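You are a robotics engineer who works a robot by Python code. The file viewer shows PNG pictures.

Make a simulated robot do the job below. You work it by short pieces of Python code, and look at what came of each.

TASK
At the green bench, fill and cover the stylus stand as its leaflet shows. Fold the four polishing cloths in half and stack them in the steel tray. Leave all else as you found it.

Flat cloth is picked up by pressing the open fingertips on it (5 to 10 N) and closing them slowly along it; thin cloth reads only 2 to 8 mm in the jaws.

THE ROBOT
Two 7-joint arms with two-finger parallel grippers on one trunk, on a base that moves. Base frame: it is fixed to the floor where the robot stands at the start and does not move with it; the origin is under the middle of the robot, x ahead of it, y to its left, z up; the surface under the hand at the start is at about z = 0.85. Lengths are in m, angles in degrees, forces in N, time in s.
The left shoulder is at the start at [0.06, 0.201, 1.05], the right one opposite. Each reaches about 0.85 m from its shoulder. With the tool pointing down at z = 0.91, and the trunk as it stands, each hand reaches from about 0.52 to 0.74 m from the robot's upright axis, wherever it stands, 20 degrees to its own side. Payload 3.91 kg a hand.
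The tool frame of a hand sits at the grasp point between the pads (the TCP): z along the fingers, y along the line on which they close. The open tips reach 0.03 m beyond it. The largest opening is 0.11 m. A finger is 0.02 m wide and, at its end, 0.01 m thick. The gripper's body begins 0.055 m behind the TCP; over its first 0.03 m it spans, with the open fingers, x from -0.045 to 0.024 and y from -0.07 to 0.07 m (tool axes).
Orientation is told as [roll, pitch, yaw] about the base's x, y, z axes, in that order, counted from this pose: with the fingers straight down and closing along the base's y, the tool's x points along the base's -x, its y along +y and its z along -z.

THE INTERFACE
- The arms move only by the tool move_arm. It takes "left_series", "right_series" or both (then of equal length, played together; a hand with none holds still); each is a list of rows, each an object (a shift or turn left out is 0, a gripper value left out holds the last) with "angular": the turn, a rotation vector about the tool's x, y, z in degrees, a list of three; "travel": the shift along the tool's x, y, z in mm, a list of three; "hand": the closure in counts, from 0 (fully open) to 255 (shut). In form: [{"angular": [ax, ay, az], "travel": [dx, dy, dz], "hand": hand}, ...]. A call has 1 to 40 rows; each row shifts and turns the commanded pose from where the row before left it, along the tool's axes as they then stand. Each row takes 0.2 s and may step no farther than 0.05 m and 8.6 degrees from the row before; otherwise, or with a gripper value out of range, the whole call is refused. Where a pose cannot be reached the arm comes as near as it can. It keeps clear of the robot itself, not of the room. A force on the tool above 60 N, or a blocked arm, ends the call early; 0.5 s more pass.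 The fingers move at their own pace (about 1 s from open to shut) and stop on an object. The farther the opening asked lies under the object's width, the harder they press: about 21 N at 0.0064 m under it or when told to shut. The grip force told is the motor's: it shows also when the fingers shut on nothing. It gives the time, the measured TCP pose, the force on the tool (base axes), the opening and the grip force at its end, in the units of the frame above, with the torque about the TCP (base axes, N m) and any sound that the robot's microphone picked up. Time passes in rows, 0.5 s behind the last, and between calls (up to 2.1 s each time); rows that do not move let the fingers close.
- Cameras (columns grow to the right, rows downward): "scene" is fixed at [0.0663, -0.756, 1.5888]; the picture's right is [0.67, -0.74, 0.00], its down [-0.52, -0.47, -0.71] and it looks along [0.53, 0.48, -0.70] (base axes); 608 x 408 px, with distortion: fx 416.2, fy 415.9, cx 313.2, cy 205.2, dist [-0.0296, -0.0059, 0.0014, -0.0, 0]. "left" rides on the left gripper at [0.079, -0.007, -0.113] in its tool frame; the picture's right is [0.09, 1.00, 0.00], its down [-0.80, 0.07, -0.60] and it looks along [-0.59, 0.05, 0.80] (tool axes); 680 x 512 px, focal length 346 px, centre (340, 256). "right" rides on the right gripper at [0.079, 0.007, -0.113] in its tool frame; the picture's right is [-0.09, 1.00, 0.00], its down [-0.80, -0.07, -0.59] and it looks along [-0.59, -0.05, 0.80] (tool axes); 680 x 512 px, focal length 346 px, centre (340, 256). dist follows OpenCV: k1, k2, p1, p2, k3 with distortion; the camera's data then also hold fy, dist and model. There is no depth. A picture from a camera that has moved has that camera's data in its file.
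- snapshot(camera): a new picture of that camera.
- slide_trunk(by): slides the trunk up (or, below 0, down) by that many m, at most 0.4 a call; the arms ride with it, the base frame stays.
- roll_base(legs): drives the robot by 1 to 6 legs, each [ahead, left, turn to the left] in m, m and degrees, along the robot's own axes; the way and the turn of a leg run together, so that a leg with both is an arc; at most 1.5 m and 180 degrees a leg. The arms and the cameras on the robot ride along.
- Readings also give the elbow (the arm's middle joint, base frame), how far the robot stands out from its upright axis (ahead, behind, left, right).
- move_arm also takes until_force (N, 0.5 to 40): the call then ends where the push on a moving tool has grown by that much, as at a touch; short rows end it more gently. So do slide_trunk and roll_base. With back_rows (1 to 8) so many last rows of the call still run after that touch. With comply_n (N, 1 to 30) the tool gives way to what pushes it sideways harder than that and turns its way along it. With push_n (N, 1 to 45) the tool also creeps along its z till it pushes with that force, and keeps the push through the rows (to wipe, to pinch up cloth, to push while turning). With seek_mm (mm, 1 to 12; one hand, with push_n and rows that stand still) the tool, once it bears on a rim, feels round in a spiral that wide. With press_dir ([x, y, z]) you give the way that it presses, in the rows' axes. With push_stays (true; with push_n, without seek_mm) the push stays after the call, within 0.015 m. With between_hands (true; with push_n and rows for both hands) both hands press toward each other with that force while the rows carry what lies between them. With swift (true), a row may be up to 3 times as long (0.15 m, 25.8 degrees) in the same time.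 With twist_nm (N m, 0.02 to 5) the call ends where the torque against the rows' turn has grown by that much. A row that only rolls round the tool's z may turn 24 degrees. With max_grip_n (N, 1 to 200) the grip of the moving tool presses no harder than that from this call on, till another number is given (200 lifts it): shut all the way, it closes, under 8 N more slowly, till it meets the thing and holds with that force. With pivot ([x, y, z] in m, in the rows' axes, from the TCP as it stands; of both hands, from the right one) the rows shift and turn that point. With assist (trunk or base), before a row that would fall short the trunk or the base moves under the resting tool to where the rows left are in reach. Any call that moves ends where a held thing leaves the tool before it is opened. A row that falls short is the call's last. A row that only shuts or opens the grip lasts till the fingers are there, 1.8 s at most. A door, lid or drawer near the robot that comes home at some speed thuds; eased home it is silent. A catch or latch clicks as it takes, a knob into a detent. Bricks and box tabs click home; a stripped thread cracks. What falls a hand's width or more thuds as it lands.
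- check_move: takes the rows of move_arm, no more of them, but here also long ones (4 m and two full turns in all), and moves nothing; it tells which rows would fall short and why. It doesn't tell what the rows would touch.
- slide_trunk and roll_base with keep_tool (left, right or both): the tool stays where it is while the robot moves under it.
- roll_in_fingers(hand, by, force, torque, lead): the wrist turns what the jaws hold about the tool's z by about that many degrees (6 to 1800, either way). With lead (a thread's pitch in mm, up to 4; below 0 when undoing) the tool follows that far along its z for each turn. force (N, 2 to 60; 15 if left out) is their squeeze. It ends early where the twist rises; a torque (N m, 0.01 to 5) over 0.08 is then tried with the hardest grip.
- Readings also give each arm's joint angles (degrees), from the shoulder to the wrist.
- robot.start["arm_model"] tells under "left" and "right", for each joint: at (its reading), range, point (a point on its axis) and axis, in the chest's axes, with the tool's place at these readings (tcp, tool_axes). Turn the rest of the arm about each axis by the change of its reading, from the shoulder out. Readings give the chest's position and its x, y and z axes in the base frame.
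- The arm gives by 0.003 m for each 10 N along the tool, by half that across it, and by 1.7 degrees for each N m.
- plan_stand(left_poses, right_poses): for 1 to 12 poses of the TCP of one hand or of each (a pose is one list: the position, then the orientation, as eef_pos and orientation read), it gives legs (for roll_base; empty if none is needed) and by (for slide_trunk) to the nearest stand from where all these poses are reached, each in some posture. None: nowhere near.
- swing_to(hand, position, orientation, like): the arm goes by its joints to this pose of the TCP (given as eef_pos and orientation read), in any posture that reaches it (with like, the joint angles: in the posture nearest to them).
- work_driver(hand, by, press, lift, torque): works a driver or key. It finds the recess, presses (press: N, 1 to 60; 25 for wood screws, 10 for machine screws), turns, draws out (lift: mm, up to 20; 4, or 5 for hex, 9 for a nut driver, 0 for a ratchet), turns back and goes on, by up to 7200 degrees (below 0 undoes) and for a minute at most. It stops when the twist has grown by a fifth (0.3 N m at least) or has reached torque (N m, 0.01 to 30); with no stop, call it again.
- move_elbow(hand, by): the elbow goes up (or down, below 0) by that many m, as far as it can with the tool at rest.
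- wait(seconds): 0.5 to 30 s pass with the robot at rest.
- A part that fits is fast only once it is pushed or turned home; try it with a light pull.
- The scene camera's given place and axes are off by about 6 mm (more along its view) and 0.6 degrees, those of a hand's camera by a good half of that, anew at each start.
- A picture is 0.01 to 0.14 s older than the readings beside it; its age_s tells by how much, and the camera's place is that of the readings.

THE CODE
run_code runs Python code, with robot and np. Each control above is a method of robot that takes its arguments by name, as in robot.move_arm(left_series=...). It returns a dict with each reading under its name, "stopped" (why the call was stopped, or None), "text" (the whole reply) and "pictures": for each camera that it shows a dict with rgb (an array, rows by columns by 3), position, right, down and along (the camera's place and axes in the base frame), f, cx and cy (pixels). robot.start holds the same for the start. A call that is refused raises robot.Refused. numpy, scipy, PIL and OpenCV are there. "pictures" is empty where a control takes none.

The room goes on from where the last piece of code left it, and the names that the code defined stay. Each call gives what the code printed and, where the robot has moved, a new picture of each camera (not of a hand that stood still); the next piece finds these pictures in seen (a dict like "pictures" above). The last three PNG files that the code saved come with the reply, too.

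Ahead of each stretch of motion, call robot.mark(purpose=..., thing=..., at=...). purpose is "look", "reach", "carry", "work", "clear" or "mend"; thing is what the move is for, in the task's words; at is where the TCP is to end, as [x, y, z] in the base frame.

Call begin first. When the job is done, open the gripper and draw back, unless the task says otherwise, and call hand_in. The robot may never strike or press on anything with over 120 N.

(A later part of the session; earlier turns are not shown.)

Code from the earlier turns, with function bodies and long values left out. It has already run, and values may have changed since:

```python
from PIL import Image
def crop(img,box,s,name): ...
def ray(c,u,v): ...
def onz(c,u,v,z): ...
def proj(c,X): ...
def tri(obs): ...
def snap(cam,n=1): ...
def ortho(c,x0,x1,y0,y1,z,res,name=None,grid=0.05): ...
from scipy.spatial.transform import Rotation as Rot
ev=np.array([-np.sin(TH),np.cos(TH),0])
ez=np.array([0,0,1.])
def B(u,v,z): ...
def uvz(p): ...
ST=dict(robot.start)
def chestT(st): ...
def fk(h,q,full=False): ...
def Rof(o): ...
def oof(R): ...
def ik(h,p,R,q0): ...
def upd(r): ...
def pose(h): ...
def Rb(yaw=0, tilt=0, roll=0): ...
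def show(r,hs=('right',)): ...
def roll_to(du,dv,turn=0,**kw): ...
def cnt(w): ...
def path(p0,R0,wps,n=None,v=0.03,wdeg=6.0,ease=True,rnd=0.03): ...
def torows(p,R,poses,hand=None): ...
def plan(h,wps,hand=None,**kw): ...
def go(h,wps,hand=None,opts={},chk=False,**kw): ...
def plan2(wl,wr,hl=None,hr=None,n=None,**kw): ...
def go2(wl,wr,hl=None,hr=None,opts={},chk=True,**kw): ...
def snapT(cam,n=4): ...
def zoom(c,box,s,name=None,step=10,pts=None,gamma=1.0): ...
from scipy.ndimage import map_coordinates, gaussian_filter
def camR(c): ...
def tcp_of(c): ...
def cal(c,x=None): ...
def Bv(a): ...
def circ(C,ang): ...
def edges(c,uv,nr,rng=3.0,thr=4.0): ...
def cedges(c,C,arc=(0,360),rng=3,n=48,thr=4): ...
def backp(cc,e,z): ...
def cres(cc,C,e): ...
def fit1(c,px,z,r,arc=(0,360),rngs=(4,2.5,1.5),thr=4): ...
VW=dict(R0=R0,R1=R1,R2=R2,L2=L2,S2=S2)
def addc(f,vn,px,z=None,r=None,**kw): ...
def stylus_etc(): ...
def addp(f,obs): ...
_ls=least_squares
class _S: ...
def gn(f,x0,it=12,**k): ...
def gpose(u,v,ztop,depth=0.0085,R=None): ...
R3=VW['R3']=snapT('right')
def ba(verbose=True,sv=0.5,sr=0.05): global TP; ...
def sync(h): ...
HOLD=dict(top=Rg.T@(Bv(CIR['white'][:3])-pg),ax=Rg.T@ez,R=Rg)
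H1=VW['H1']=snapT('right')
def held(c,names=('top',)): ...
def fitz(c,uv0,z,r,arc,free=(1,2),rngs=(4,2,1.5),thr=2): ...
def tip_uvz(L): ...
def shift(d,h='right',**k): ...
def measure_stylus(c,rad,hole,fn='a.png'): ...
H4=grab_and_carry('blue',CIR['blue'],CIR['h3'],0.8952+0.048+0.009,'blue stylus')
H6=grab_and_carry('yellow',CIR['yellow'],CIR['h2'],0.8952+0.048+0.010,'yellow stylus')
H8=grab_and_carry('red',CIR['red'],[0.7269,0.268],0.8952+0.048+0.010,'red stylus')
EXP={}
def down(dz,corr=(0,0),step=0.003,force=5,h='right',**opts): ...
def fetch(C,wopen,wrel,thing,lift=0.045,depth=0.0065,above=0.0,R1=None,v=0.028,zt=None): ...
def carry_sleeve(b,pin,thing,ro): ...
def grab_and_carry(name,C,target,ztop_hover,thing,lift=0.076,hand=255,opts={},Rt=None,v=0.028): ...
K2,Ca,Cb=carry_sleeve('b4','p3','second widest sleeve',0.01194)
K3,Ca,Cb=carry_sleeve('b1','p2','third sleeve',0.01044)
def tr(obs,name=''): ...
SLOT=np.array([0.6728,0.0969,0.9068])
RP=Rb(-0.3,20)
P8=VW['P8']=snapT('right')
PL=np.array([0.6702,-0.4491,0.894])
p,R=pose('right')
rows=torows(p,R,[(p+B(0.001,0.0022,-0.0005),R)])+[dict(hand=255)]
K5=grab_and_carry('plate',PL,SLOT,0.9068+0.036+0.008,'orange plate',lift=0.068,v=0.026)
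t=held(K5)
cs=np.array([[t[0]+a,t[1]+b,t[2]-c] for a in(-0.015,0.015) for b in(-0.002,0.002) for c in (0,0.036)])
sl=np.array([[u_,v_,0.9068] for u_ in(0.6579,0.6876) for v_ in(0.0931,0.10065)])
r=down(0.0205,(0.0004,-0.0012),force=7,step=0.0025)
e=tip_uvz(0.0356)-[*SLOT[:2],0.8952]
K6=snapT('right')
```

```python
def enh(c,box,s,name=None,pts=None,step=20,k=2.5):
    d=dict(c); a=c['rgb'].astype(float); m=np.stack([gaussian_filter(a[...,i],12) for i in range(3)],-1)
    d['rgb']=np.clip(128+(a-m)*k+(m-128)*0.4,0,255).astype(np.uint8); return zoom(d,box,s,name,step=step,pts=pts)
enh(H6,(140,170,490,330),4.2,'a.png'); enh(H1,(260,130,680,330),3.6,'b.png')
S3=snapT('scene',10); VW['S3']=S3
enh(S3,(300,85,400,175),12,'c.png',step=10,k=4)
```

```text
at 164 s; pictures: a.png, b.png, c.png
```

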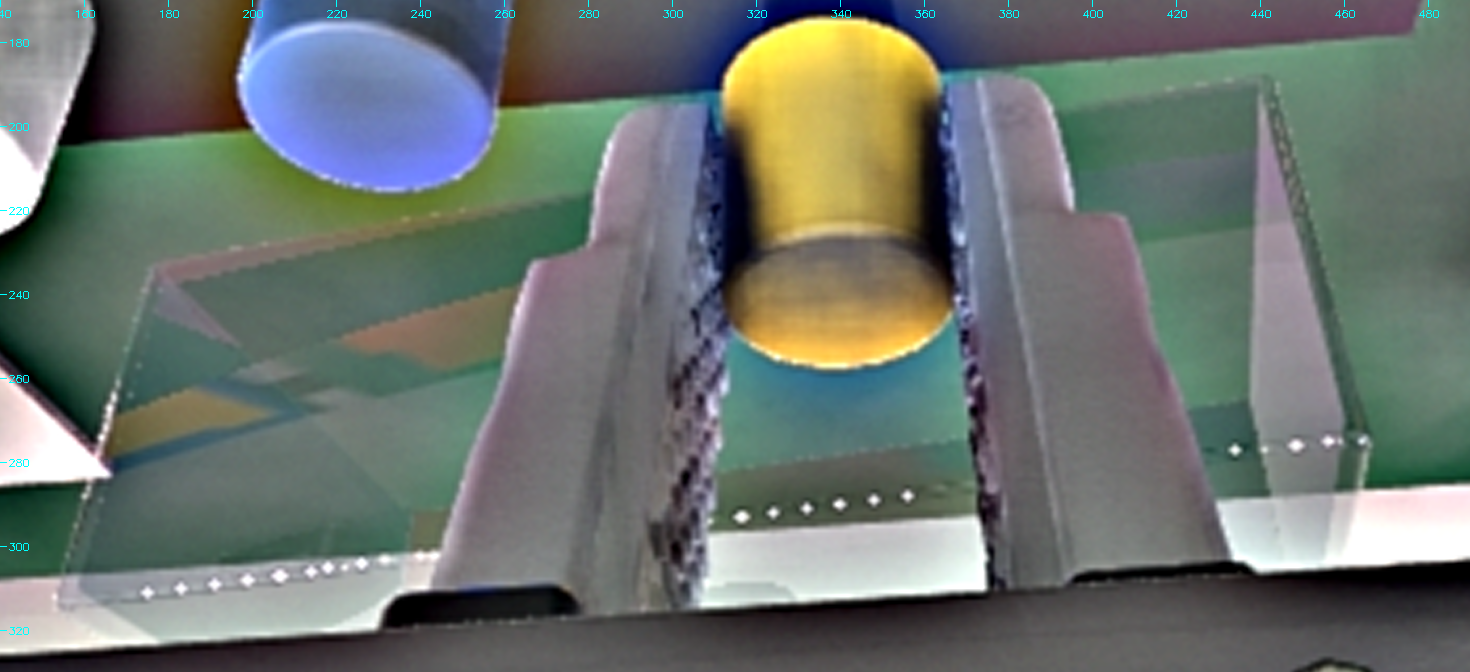

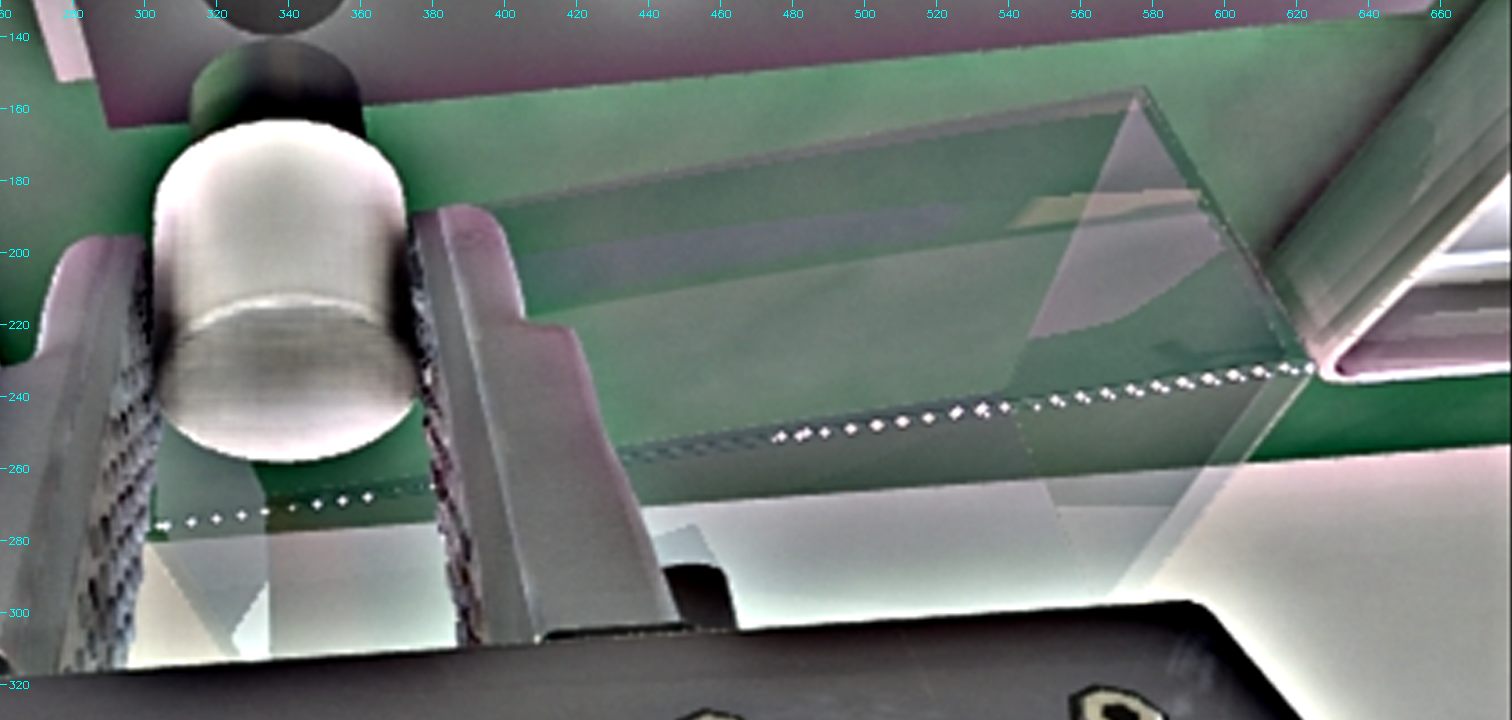

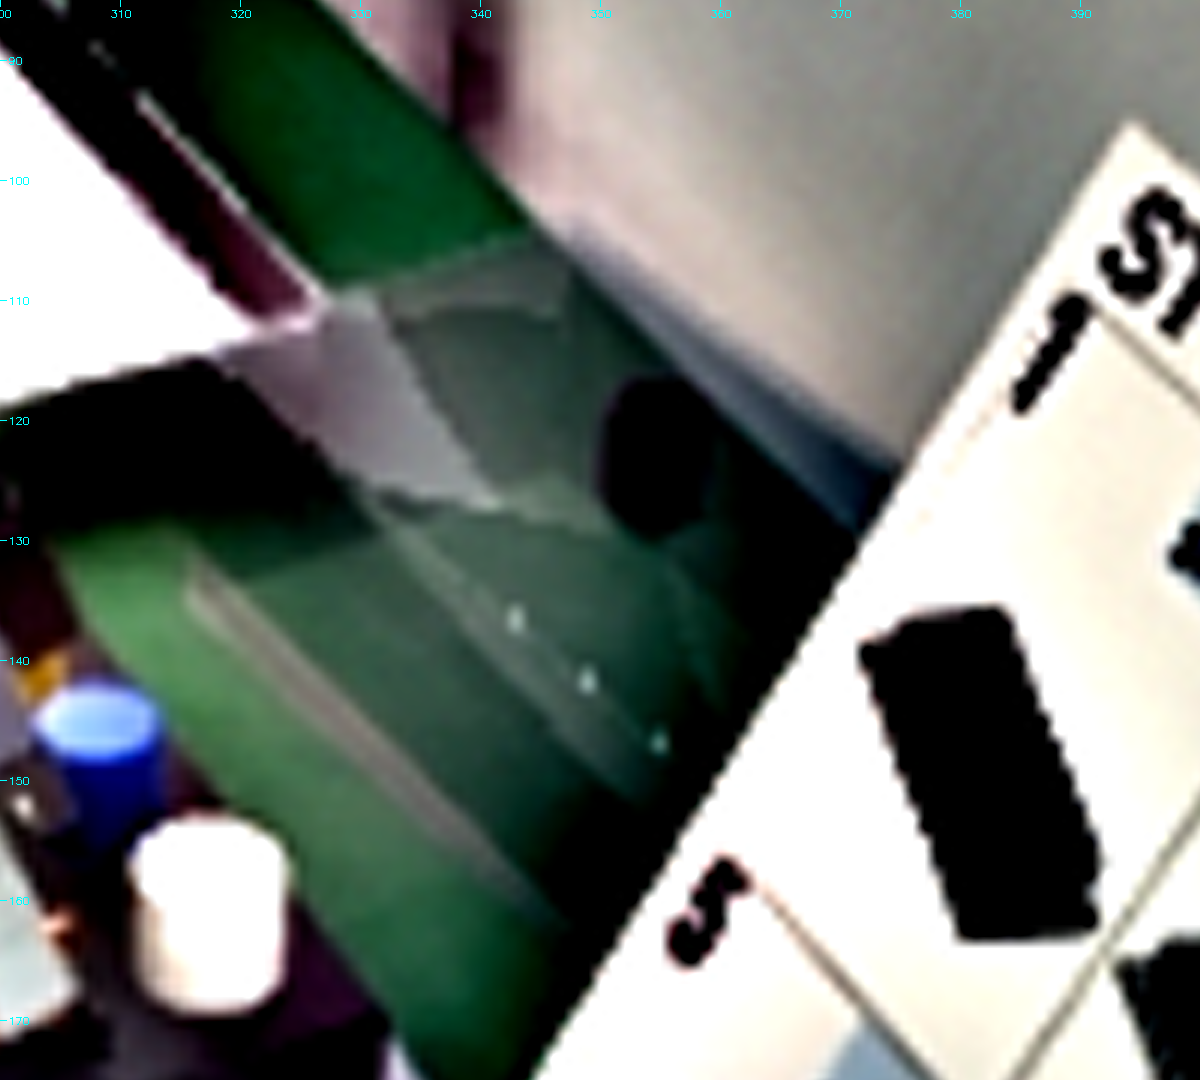

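```python
cb1=tr(dict(H6=(441.5,187.5),H1=(576.5,153.5)),'cover bottom near +v')
ct1=tr(dict(H6=(465.7,274.5),H1=(625,231.5)),'cover top near +v')
print('bottom near -v',backp(cal(H6),[(177,232.7)],0.8505), 'top near -v',backp(cal(H6),[(153,313.5)],ct1[2]))
print('top far +v',backp(cal(S3),[(347.3,102.7)],ct1[2]),'top near +v',backp(cal(S3),[(316.3,113.7)],ct1[2]))
zoom(R3,(600,290,680,370),10,'a.png')
a=np.hstack([zoom(K2,(50,50,150,150),7,gamma=0.55),zoom(K2,(530,0,630,100),7,gamma=0.55)]);Image.fromarray(a).save('b.png')
a=np.hstack([zoom(K3,(430,0,530,100),7,gamma=0.55),zoom(K5,(240,20,340,120),7,gamma=0.55)]);Image.fromarray(a).save('c.png')
```

```text
cover bottom near +v [809.82 295.88 849.52] 0.1
cover top near +v [810.13 296.78 927.21] 0.0
bottom near -v [[0.83812097 0.07118896 0.8505    ]] top near -v [[0.83720063 0.07097821 0.92721363]]
top far +v [[0.92448407 0.31500817 0.92721363]] top near +v [[0.81066219 0.29704435 0.92721363]]
at 164 s; pictures: a.png, b.png, c.png
```

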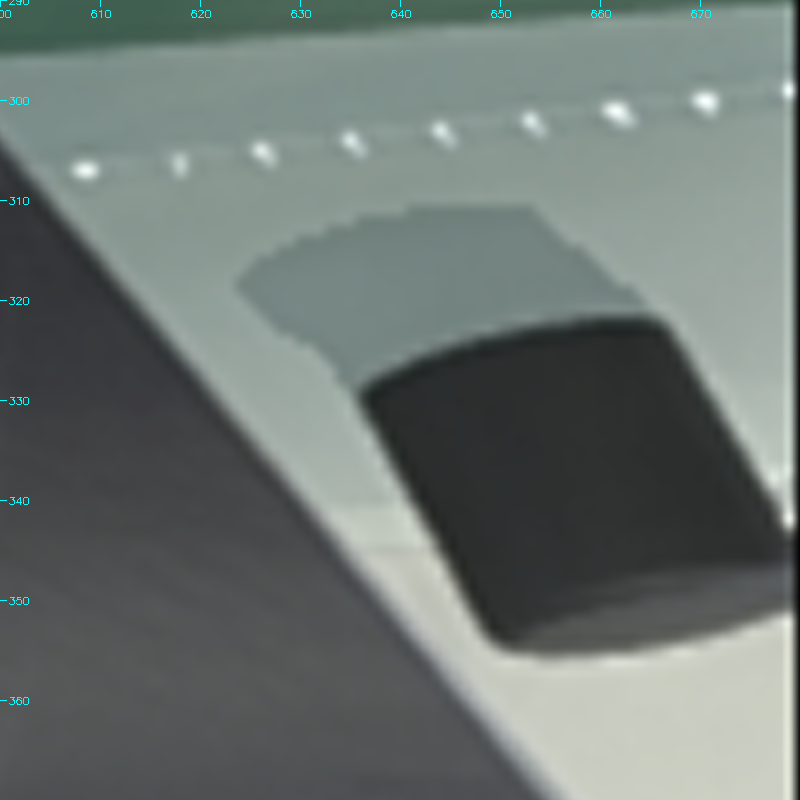

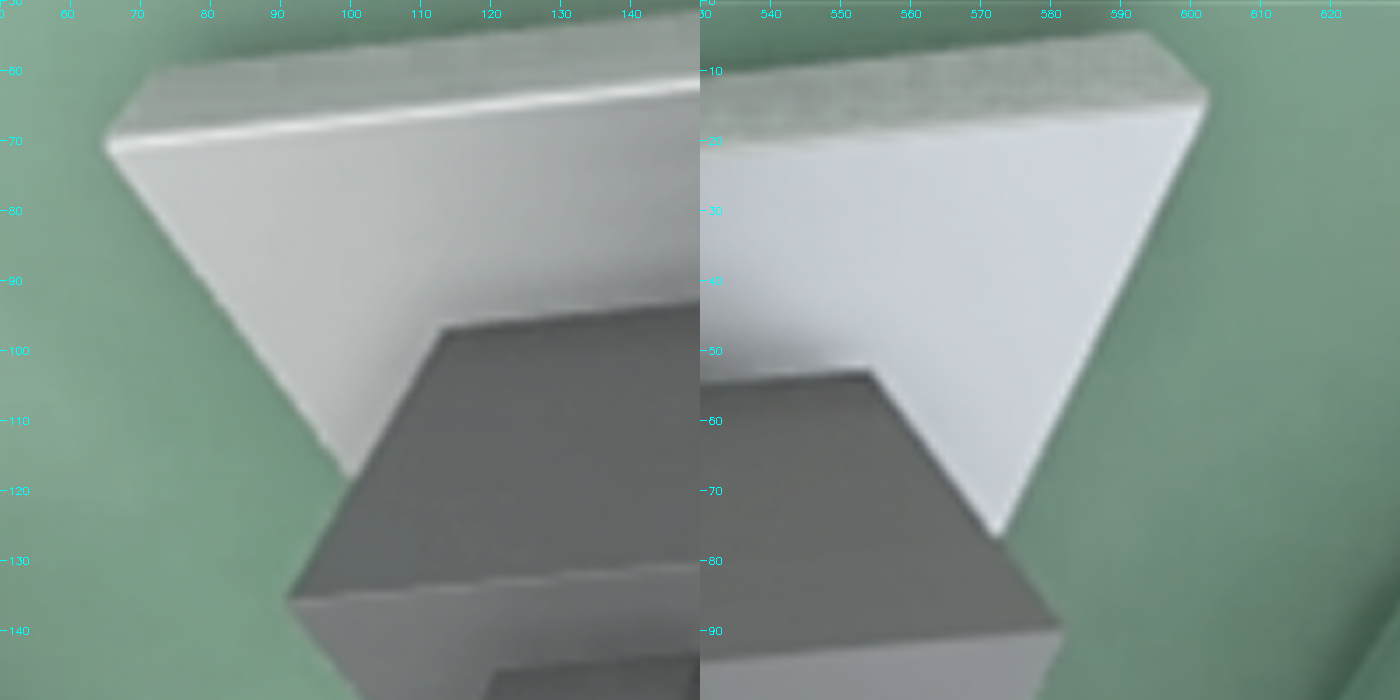

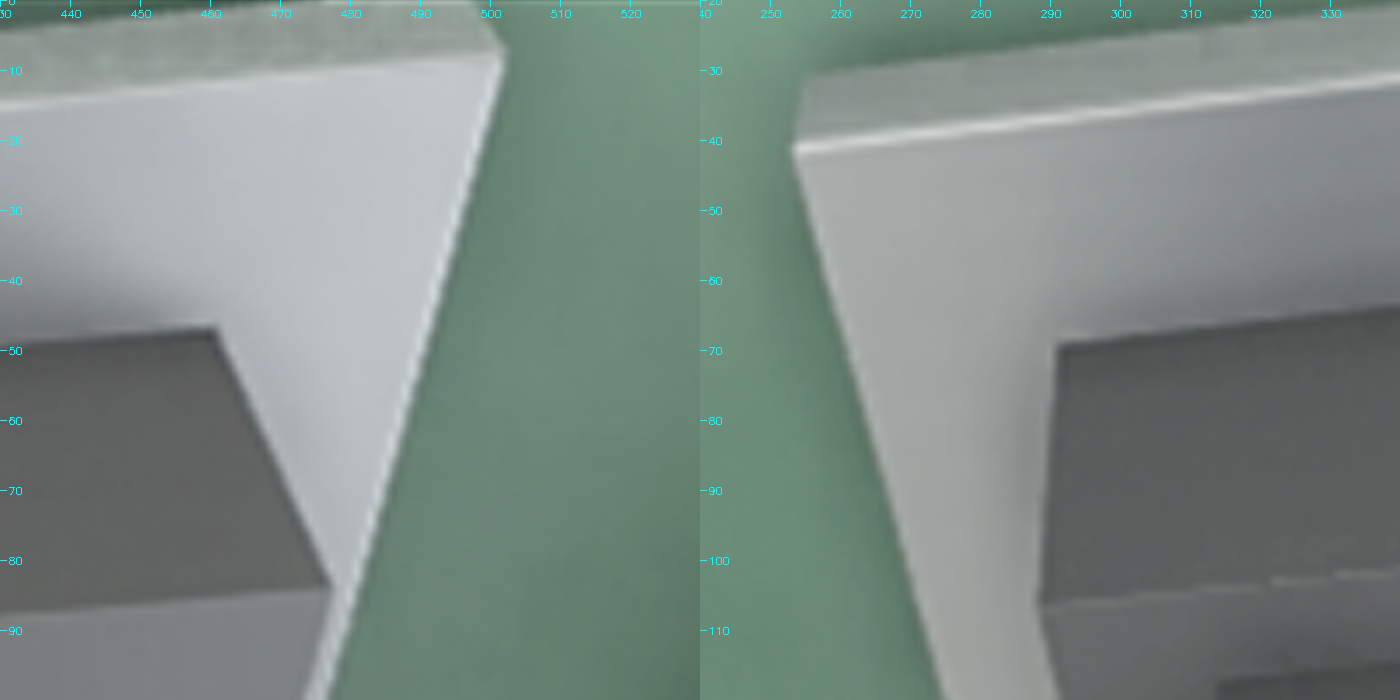

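```python
tr(dict(K2=(90.7,135.5),K5=(288.2,106.3),R2=(541,100.5)),'block top near -v')
tr(dict(K2=(113,96.7),K5=(291,69.2),R2=(526.7,75.6)),'block bot near -v')
tr(dict(K2=(581.7,89.7),K3=(477.3,83.7),K4=(386.3,102)),'block top near +v')
tr(dict(K2=(554.3,52.7),K3=(460.8,46.6)),'block bot near +v')
tr(dict(K2=(65,70.7),K5=(253,41)),'plate top near -v'); tr(dict(K2=(602.7,14),K3=(502,7)),'plate top near +v')
print('far -v',backp(cal(H1),[(290.2,165.3)],0.8952),'far +v',backp(cal(H8),[(395.7,184.8)],0.8952),backp(cal(H6),[(476,177.7)],0.8952))
tr(dict(R3=(650.7,326.7),S3=(354.3,125.3)),'knob base'); tr(dict(R3=(666,350.8),S3=(355.1,118.7)),'knob top')
KN=np.array([0.8805,0.1905,0.9272])
Ck,ek,sk=fitz(R3,KN,0.9272,0.012,(150,300),free=(0,1,3)); print(Ck*1000,sk)
Ck2,ek2,sk=fitz(R3,Ck,0.951,Ck[3],(-30,100),free=(2,)); print(Ck2*1000,sk)
zoom(R3,(600,290,680,370),10,'a.png',pts=np.vstack([ek,ek2]))
cR,cp=chestT(ST); print(ST['robot x, y, heading'],uvz(cp))
def ikb(h,p,R,dchest=np.zeros(3),yaw=0,q0=None):
    cR,cp=chestT(ST); cR=Rot.from_euler('z',yaw,degrees=True).as_matrix()@cR; cp=cp+dchest
    return ik(h,cR.T@(p-cp),cR.T@R,np.array(ST[h+'_joint angles']) if q0 is None else q0)
for dv in (0,0.12,0.2,0.27):
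  for tilt in (30,40,50):
    for yaw in (7,):
        Rk=Rb(yaw,tilt); gk=B(0.8805,0.19,0.941)-0.02*Rk[:,2]
        q,e=ikb('right',gk,Rk,dv*ev); q2,e2=ikb('right',gk+0.1*ez,Rk,dv*ev); print(dv,tilt,yaw,q.round(0),round(e,1),q2.round(0),round(e2,1))
for tilt,yaw in ((35,20),(40,20),(45,20),(45,7)):
    Rk=Rb(yaw,tilt); gk=B(0.8805,0.19,0.941)-0.02*Rk[:,2]; q,e=ikb('right',gk,Rk); print(tilt,yaw,q.round(0),round(e,1))
```

```text
block top near -v [646.18  78.85 893.71] 0.3
block bot near -v [645.93  79.08 863.08] 0.2
block top near +v [646.43 298.56 894.45] 0.4
block bot near +v [646.72 298.84 862.71] 0.1
plate top near -v [631.72  63.96 861.86] 0.2
plate top near +v [631.79 313.59 862.37] 0.4
far -v [[0.75463353 0.07899177 0.8952    ]] far +v [[0.75557322 0.29837581 0.8952    ]] [[0.75543548 0.29811557 0.8952    ]]
knob base [882.15 192.17 928.98] 1.4
knob top [882.83 193.12 951.09] 0.1
[886.27096375 195.17716764 927.2         12.19276932] 0.08396494997302993
[886.27096375 195.17716764 950.78302742  12.19276932] 0.25638265688284184
[0.0528, 0.0654, -0.0] [0.02562097 0.08040252 1.0518    ]
0 30 7 [ -2.  81.  15.   4. -44.  65.  19.] 15.8 [ -4.  74.  20.   4. -49.  72.  17.] 32.1
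0 40 7 [ -1.  73.   6.  25. -45.  48.  30.] 0.0 [ -5.  75.   8.   4. -41.  64.  19.] 2.4
0 50 7 [ -4.  67.  -4.  42. -55.  30.  50.] 0.0 [ -5.  62.   2.  35. -50.  42.  38.] 0.0
0.12 30 7 [ 10.  67.  12.  27. -38.  56.  15.] 0.0 [  4.  69.  13.   4. -37.  75.   7.] 2.6
0.12 40 7 [ 10.  59.   8.  46. -46.  37.  28.] 0.0 [  7.  55.  10.  37. -41.  50.  20.] 0.0
0.12 50 7 [  6.  56.  -4.  58. -57.  19.  47.] 0.0 [  7.  49.   5.  53. -50.  32.  34.] 0.0
0.2 30 7 [ 18.  60.  14.  35. -37.  52.  10.] 0.0 [ 13.  59.  14.  19. -34.  68.   4.] 0.0
0.2 40 7 [ 20.  54.  12.  52. -44.  34.  20.] 0.0 [ 16.  49.  14.  44. -39.  47.  14.] 0.0
0.2 50 7 [ 17.  51.   2.  63. -55.  16.  37.] 0.0 [ 17.  44.  10.  58. -47.  29.  25.] 0.0
0.27 30 7 [ 25.  58.  17.  37. -35.  52.   3.] 0.0 [ 20.  56.  16.  22. -32.  67.  -2.] 0.0
0.27 40 7 [ 29.  52.  17.  53. -41.  33.  11.] 0.0 [ 25.  46.  17.  45. -35.  46.   5.] 0.0
0.27 50 7 [ 29.  49.  12.  63. -52.  16.  25.] 0.0 [ 28.  42.  17.  58. -42.  28.  14.] 0.0
35 20 [  1.  78.  14.  11. -36.  57.   5.] 0.0
40 20 [  3.  71.  14.  28. -41.  44.  13.] 0.0
45 20 [  4.  67.  12.  38. -46.  34.  20.] 0.0
45 7 [ -2.  69.   2.  35. -50.  38.  39.] 0.0
at 164 s; pictures: a.png
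```

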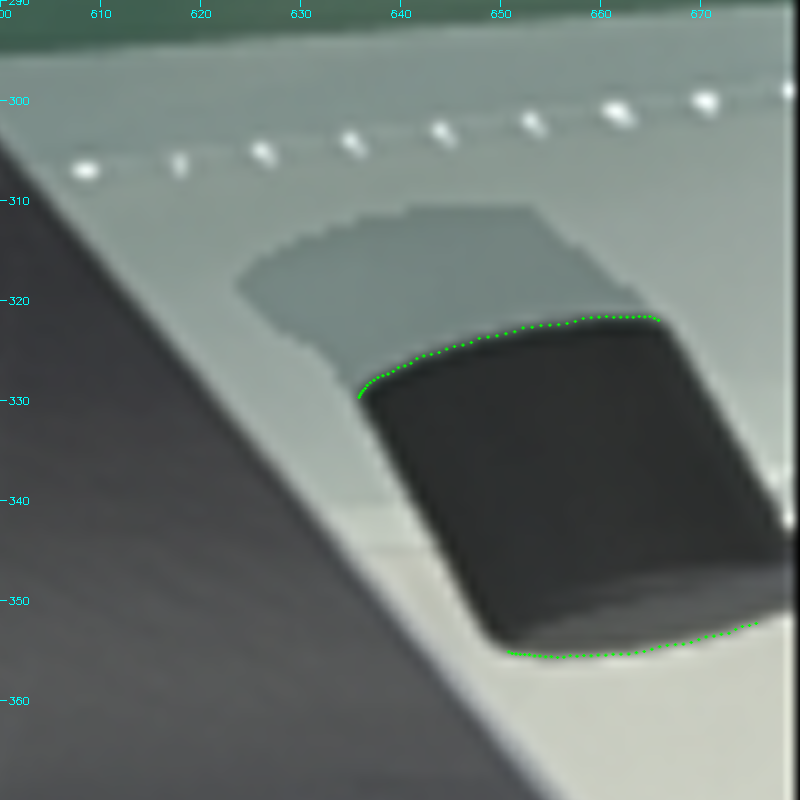

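```python
RK=Rb(7,42)
gk=B(0.882,0.192,0.9455)-0.02*RK[:,2]
p,R=EXP['right']
pre=gk-0.04*RK[:,2]
poses=path(p,R,[(p+0.055*ez,R),(B(0.77,0.16,1.01),Rb(4,36)),(pre,RK)],v=0.022,wdeg=3.5,rnd=0.03)
rows=torows(p,R,poses,hand=lambda i,n:cnt(0.016) if i<4 else cnt(0.05))
print(len(rows),robot.check_move(right_series=rows+[dict(travel=[0,0,42])])['text'])
robot.mark(purpose='clear',thing='orange plate',at=list(p+0.055*ez))
r=upd(robot.move_arm(right_series=[dict(hand=cnt(0.016))]))
robot.mark(purpose='reach',thing='cover',at=list(gk))
r=upd(robot.move_arm(right_series=rows)); show(r); p,R=sync('right'); print((uvz(p-pre)*1000).round(1))
C1=VW['C1']=snapT('right',6); L3=VW['L3']=snapT('left',6)
enh(C1,(60,0,620,320),2.7,'a.png')
```

```text
17 every row is in reach
t 169.3 stopped: None
right uvz [0.8423 0.1877 0.9898] ori [-0.4, -41.9, -15.7] F [0.1 0.1 0. ] T [-0.01  0.01 -0.02] w 0.05 g 0.1 q [-3.9, 62.8, 2.4, 41.0, -48.3, 42.9, 39.2]
  | right joints allow a turn about the tool's z of: [140.0, -210.0]
  | stops so far: 1
[-0.4  0.7 -0.9]
at 169 s; pictures: scene, right, a.png
```

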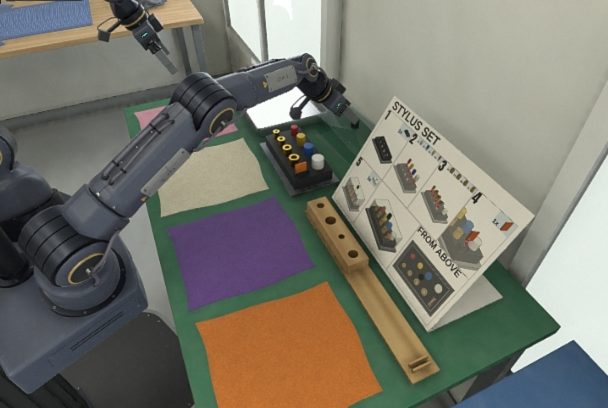

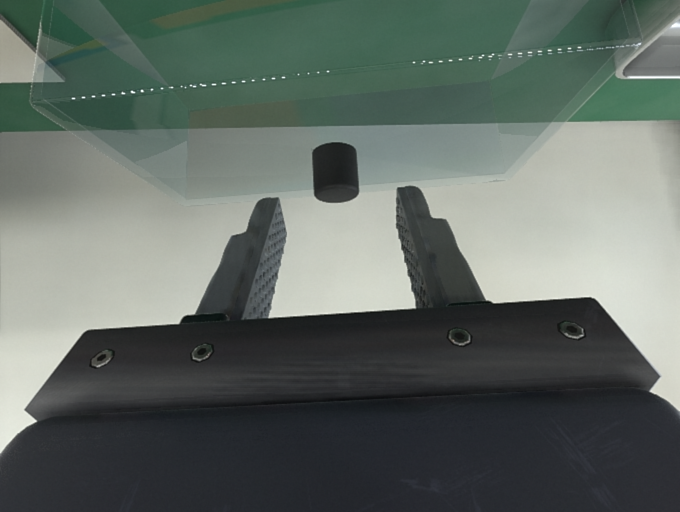

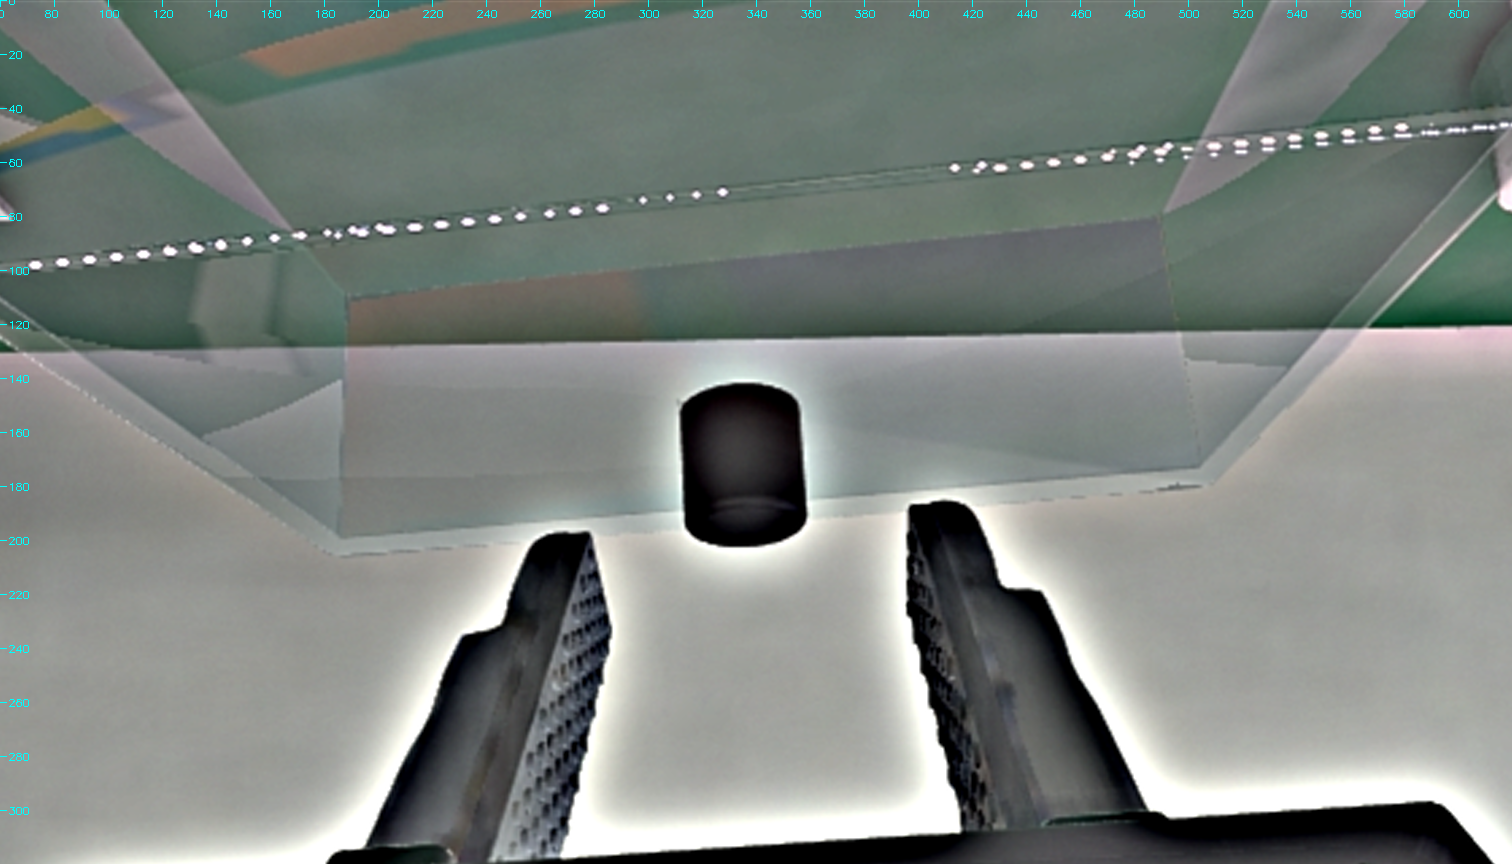

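```python
a=np.vstack([np.hstack([enh(C1,(15,80,75,125),12,step=10),enh(C1,(605,20,665,65),12,step=10)]),np.hstack([enh(C1,(160,175,220,220),12,step=10,k=4),enh(C1,(475,150,535,195),12,step=10,k=4)])]); Image.fromarray(a).save('a.png')
for z in (0.926,0.928,0.93):
    Ck,ek,sk=fitz(C1,[0.882,0.192],z,0.012,(110,265),free=(0,1,3)); print((Ck*1000).round(2),round(sk,2))
    Ck2,ek2,sk=fitz(C1,Ck,z+0.024,Ck[3],(-60,75),free=(2,)); print((Ck2*1000).round(2),round(sk,2))
```

```text
[884.64 190.98 926.    12.1 ] 0.09
[884.64 190.98 949.61  12.1 ] 0.28
[880.9  190.72 928.    11.84] 0.09
[880.9  190.72 951.11  11.84] 0.27
[877.18 190.46 930.    11.59] 0.09
[877.18 190.46 952.59  11.59] 0.28
at 169 s; pictures: a.png
```

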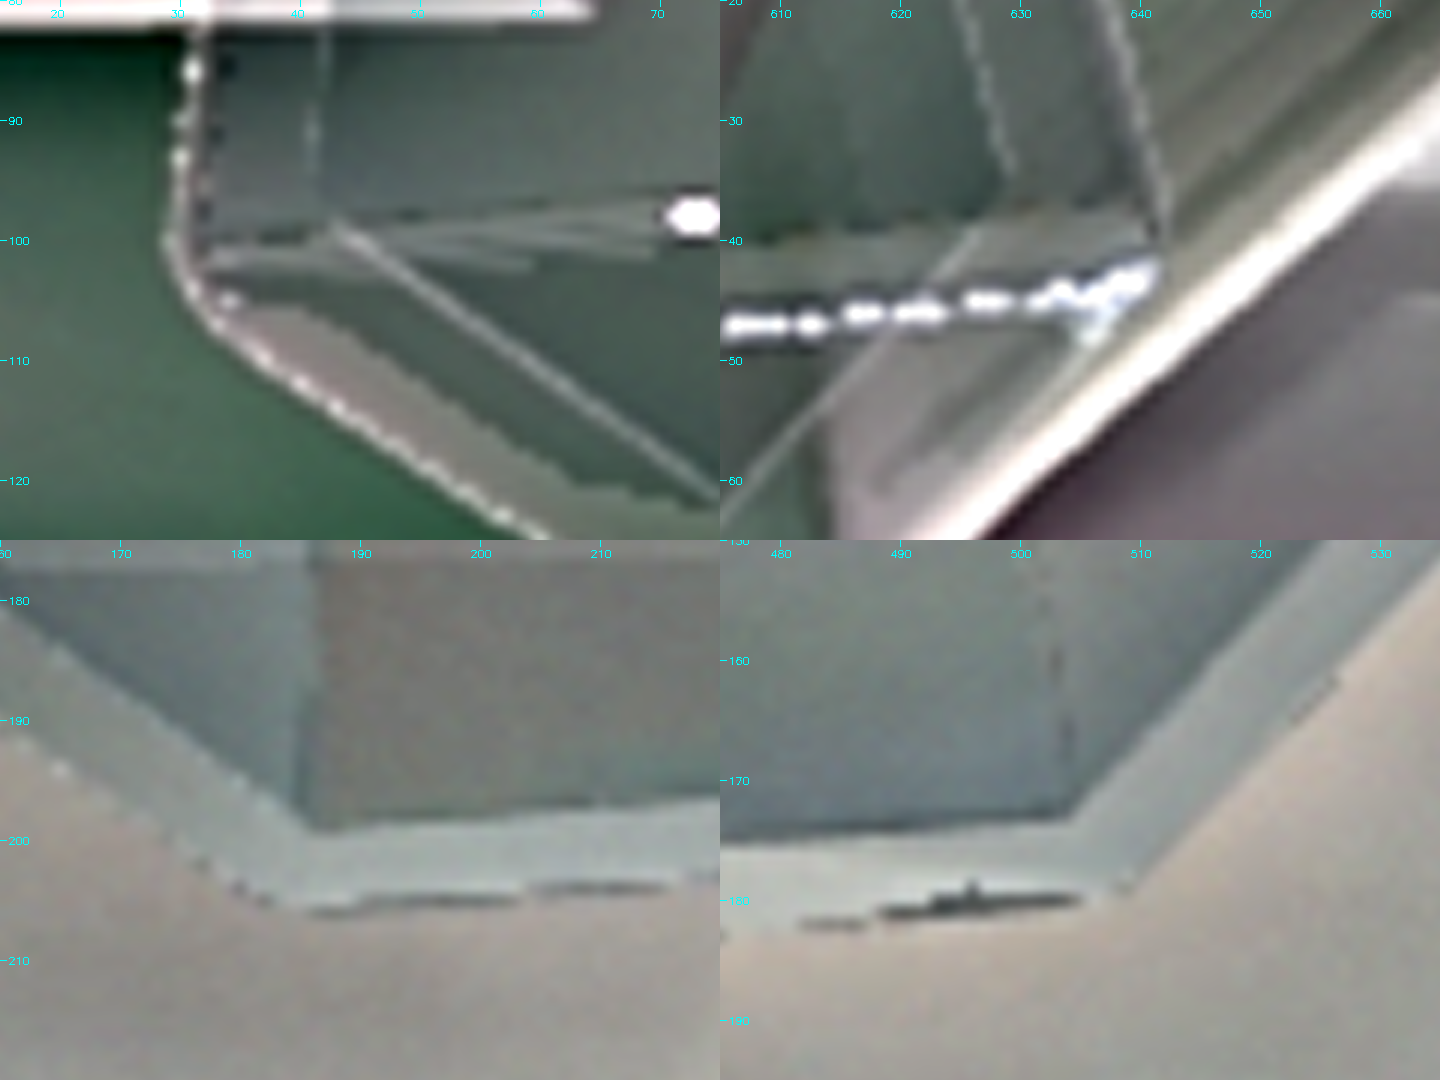

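```python
def cov_pt(x,a,b,dz):
    cu,cv_,yaw,zt=x[:4]; y=np.radians(yaw)
    return Bv(np.array([cu+a*np.cos(y)-b*np.sin(y),cv_+a*np.sin(y)+b*np.cos(y),zt+dz])/1000)
_,eC1,_=fitz(C1,[0.8809,0.1907],0.928,0.01184,(110,265),free=(0,1,3)); _,eR3,_=fitz(R3,[0.8863,0.1952],0.9272,0.0122,(150,300),free=(0,1,3))
def fcov(x):
    L,W,t,rk=x[4:8]; c1=cal(C1); o=[]
    for (a,b),px in {(-1,-1):(41.3,97.8),(-1,1):(629.5,35.5),(1,-1):(185.3,199.4),(1,1):(504.5,173.2)}.items(): o.append((proj(c1,cov_pt(x,a*W/2,b*L/2,-t))-px)/0.5)
    for b,px in {-1:(188,109.5),1:(490,79.3)}.items(): o.append((proj(c1,cov_pt(x,W/2,b*L/2,x[8]-x[3]))-px)/0.8)
    for c,b,dz,px in ((H6,1,-0.7,(465.7,274.5)),(H1,1,-0.7,(625,231.5)),(H6,-1,-0.7,(153,313.5)),(H6,1,850.3-x[3],(441.5,187.5)),(H1,1,850.3-x[3],(576.5,153.5)),(H6,-1,850.3-x[3],(177,232.7))):
        o.append((proj(cal(c),cov_pt(x,-(W/2+t-0.3),b*(L/2+t-0.3),dz))-px)/1.0)
    for c,e in ((C1,eC1),(R3,eR3)): o.append(cres(cal(c),np.array([x[0],x[1],x[3],rk])/1000,e[::6])/0.4)
    o.append([(t-3)/0.5]); return np.concatenate(o)
s=_ls(fcov,[881,191,7,928,221,110,3,12,853]); COV=s.x; print(s.x.round(2),s.cost); print(fcov(s.x).round(1))
```

```text
[878.74 190.61   7.54 928.77 219.67 111.88   3.75  11.2  853.05] 82.85397420220714
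[-1.   2.8 -1.4  4.3  2.   1.9 -0.1  1.1  1.6 -0.  -1.4  0.3 -0.6 -2.7
  2.7 -3.4 -2.7 -0.2  0.2 -3.8  2.4 -4.  -2.6 -2.5 -1.5 -0.7  0.7  0.2
 -0.   0.5  0.1 -1.3  3.4  2.4  1.7  1.7  1.1  0.9  0.  -2.8  1.5]
at 169 s; pictures: none, as the robot has not moved
```

```python
c1=cal(C1)
np.set_printoptions(suppress=True,linewidth=160)
for z in (0.924,0.925,0.926):
    q=backp(c1,[(41.3,97.8),(629.5,35.5),(504.5,173.2),(185.3,199.4)],z)*1000
    print(z,q[:,:2].round(1).tolist(),'len',[np.linalg.norm(q[i]-q[(i+1)%4]).round(1) for i in range(4)],'yaw',[np.degrees(np.arctan2(*(q[(i+1)%4]-q[i])[[1,0]])).round(2) for i in range(4)],q.mean(0).round(1))
for z in (0.927,0.928):
    q=backp(c1,[(29.3,104),(642,42),(508.8,179.5),(182,206)],z)*1000
    print(z,q[:,:2].round(1).tolist(),'len',[np.linalg.norm(q[i]-q[(i+1)%4]).round(1) for i in range(4)],'yaw',[np.degrees(np.arctan2(*(q[(i+1)%4]-q[i])[[1,0]])).round(2) for i in range(4)],q.mean(0).round(1))
def dots(c,box,thr=215):
    x0,y0,x1,y1=box; g=c['rgb'][y0:y1,x0:x1].min(2).astype(float); g=g-gaussian_filter(g,3)
    from scipy.ndimage import label,center_of_mass
    l,n=label(g>25); return np.array([center_of_mass(g*(l==i+1))[::-1] for i in range(n)])+[x0,y0]
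for nm,c,box in (('C1',C1,(65,65,335,102)),('C1b',C1,(410,44,585,66)),('H1',H1,(470,226,620,255)),('H4',H4,(380,262,535,290)),('H6',H6,(170,298,244,315)),('H6',H6,(312,284,362,296)),('H8',H8,(125,293,260,320))):
    d=dots(c,box); q=backp(cal(c),d,0.9272)*1000; k=np.polyfit(q[:,1]-190,q[:,0],1); rs=q[:,0]-np.polyval(k,q[:,1]-190); ok=abs(rs)<max(0.6,np.median(abs(rs))*2); k=np.polyfit(q[ok,1]-190,q[ok,0],1)
    print(nm,len(d),ok.sum(),'yaw',np.degrees(-np.arctan(k[0])).round(2),'u@190',k[1].round(2),'cam',uvz(cal(c)['position']).round(3))
print(backp(c1,[(100,129.3),(600,121)],0.8505))
```

```text
0.924 [[838.2, 74.0], [809.0, 292.8], [921.2, 307.8], [949.3, 88.1]] len [np.float64(220.7), np.float64(113.2), np.float64(221.5), np.float64(111.9)] yaw [np.float64(97.61), np.float64(7.62), np.float64(-82.71), np.float64(-172.79)] [879.4 190.7 924. ]
0.925 [[836.9, 75.1], [808.0, 291.6], [919.0, 306.4], [946.8, 89.1]] len [np.float64(218.4), np.float64(112.0), np.float64(219.1), np.float64(110.7)] yaw [np.float64(97.61), np.float64(7.62), np.float64(-82.71), np.float64(-172.79)] [877.7 190.6 925. ]
0.926 [[835.6, 76.3], [807.0, 290.4], [916.8, 305.1], [944.3, 90.0]] len [np.float64(216.0), np.float64(110.8), np.float64(216.8), np.float64(109.6)] yaw [np.float64(97.61), np.float64(7.62), np.float64(-82.71), np.float64(-172.79)] [875.9 190.4 926. ]
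0.927 [[837.8, 70.3], [808.7, 296.4], [924.9, 312.4], [954.2, 84.1]] len [np.float64(228.0), np.float64(117.3), np.float64(230.2), np.float64(117.2)] yaw [np.float64(97.33), np.float64(7.81), np.float64(-82.7), np.float64(-173.25)] [881.4 190.8 927. ]
0.928 [[836.4, 71.5], [807.6, 295.2], [922.6, 310.9], [951.6, 85.1]] len [np.float64(225.5), np.float64(116.1), np.float64(227.7), np.float64(115.9)] yaw [np.float64(97.33), np.float64(7.81), np.float64(-82.7), np.float64(-173.25)] [879.6 190.7 928. ]
C1 27 27 yaw 7.46 u@190 821.04 cam [0.711 0.179 1.019]
C1b 31 31 yaw 5.95 u@190 820.42 cam [0.711 0.179 1.019]
H1 38 32 yaw 3.73 u@190 820.24 cam [0.608 0.118 1.062]
H4 14 12 yaw 6.08 u@190 821.61 cam [0.611 0.175 1.039]
H6 15 13 yaw 2.05 u@190 830.68 cam [0.609 0.229 1.038]
H6 7 6 yaw 7.02 u@190 822.77 cam [0.609 0.229 1.038]
H8 23 16 yaw 5.39 u@190 824.31 cam [0.609 0.274 1.038]
[[0.97625524 0.00838289 0.8505    ]
 [0.97820325 0.43991428 0.8505    ]]
at 169 s; pictures: none, as the robot has not moved
```

```python
RK=Rb(7.4,42)
gk=B(0.881,0.1908,0.9450)-0.02*RK[:,2]
p,R=pose('right')
r=go('right',[(gk,RK)],v=0.012); p,R=sync('right'); print((uvz(p-gk)*1000).round(2))
C2=VW['C2']=snapT('right',6)
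Ck,ek,sk=fitz(C2,[0.881,0.1908],0.9275,0.012,(115,245),free=(0,1,3)); print((Ck*1000).round(2),round(sk,2))
d=gk-p; d[2]=0
r=upd(robot.move_arm(right_series=torows(p,R,[(p+ev*(Ck[1]-0.1908+d@ev),R)])+[dict(hand=255)])); show(r); sync('right')
C3=VW['C3']=snapT('right',6)
enh(C3,(0,40,680,320),2.3,'a.png')
```

```text
t 170.7 stopped: None
right uvz [0.8687 0.1878 0.9608] ori [0.1, -42.0, -15.5] F [-0.1 -0.   0.1] T [ 0.01 -0.01  0.  ] w 0.05 g 0.1 q [-1.5, 70.6, 4.6, 29.8, -46.4, 43.8, 33.3]
  | right joints allow a turn about the tool's z of: [140.0, -210.0]
  | stops so far: 1
[ 0.43 -1.16  0.51]
[882.58 190.75 927.5   12.01] 0.1
t 171.8 stopped: None
right uvz [0.869  0.1892 0.9613] ori [0.0, -42.0, -15.5] F [ 0.1 -0.9  1.6] T [-0.01 -0.02  0.  ] w 0.0231 g 21.4 q [-1.6, 71.0, 4.6, 29.0, -46.3, 44.2, 33.0]
  | right joints allow a turn about the tool's z of: [140.0, -210.0]
  | stops so far: 1
at 172 s; pictures: scene, right, a.png
```

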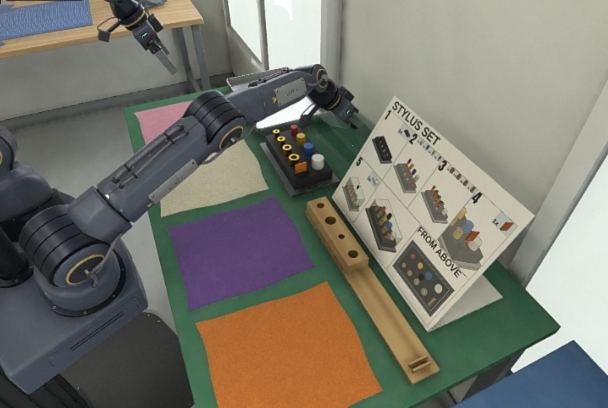

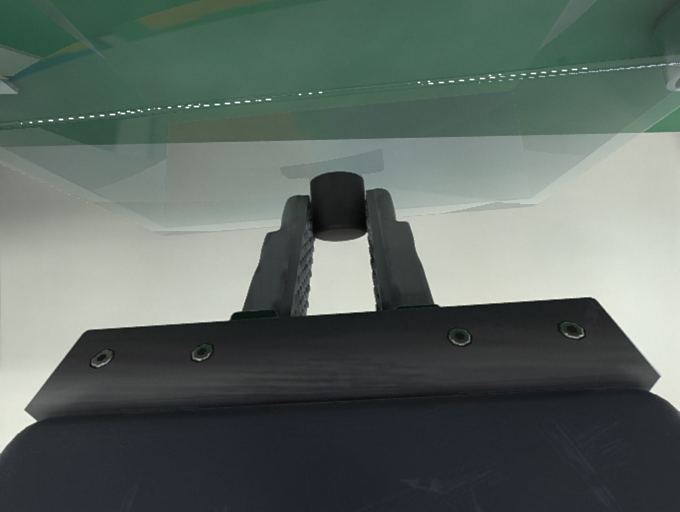

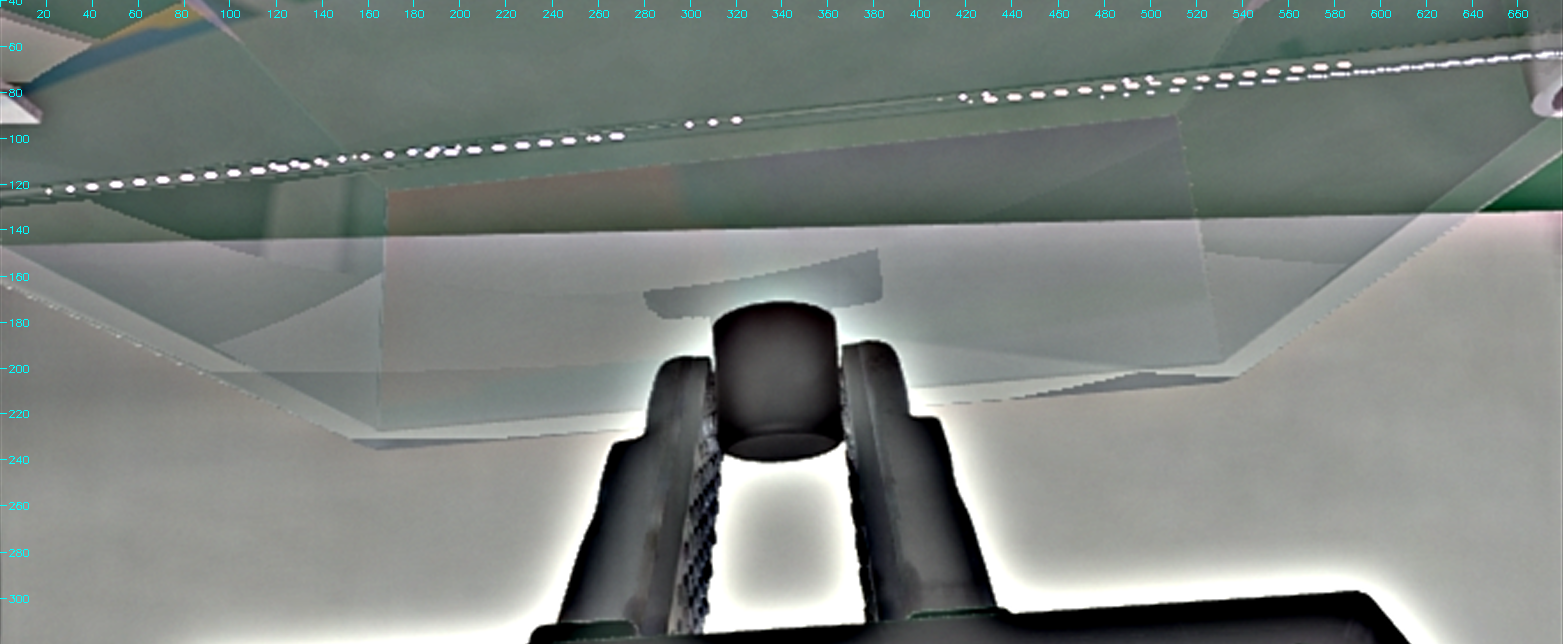

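```python
pg,Rg=pose('right')
HOLD.update(top=Rg.T@(B(0.8820,0.1908,0.9275)-pg),ax=Rg.T@ez,Rc=Rg.T@Rot.from_euler('z',-23+7.4,degrees=True).as_matrix())
Rt=Rot.from_euler('z',-7.55,degrees=True).as_matrix()@Rg
def at_top(u,v,z,R): return B(u,v,z)-R@HOLD['top']
Rm=Rot.from_euler('z',-3,degrees=True).as_matrix()@Rg
wps=[(at_top(0.876,0.1908,0.9275+0.035,Rg),Rg),(at_top(0.845,0.19,0.9275+0.105,Rm),Rm),(at_top(0.7007,0.1887,0.9275+0.105,Rt),Rt),(at_top(0.7007,0.1887,0.905+0.077,Rt),Rt)]
robot.mark(purpose='carry',thing='cover',at=list(at_top(0.7007,0.1887,0.9395,Rt)))
r=go('right',wps,v=0.016,rnd=0.02,chk=True); p,R=sync('right')
print('top',(uvz(p+R@HOLD['top'])*1000).round(2),'rot',Rot.from_matrix(R@HOLD['Rc']).as_euler('xyz',degrees=True).round(2))
C4=VW['C4']=snapT('right',6); L4=VW['L4']=snapT('left',8); S4=snapT('scene',8)
enh(C4,(0,0,680,280),2.3,'a.png'); enh(L4,(0,100,260,280),6,'b.png',step=10)
```

```text
t 177.3 stopped: None
right uvz [0.687  0.1909 1.0148] ori [-0.2, -42.2, -23.1] F [-0.1  0.1 -2.9] T [-0.    0.05  0.  ] w 0.0231 g 20.5 q [-20.8, 42.2, -7.6, 82.4, -64.5, 40.9, 78.3]
  | right joints allow a turn about the tool's z of: [180.0, -250.0]
  | stops so far: 1
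top [700.34 190.7  981.06] rot [ -0.15  -0.13 -23.3 ]
at 177 s; pictures: scene, right, a.png, b.png
```

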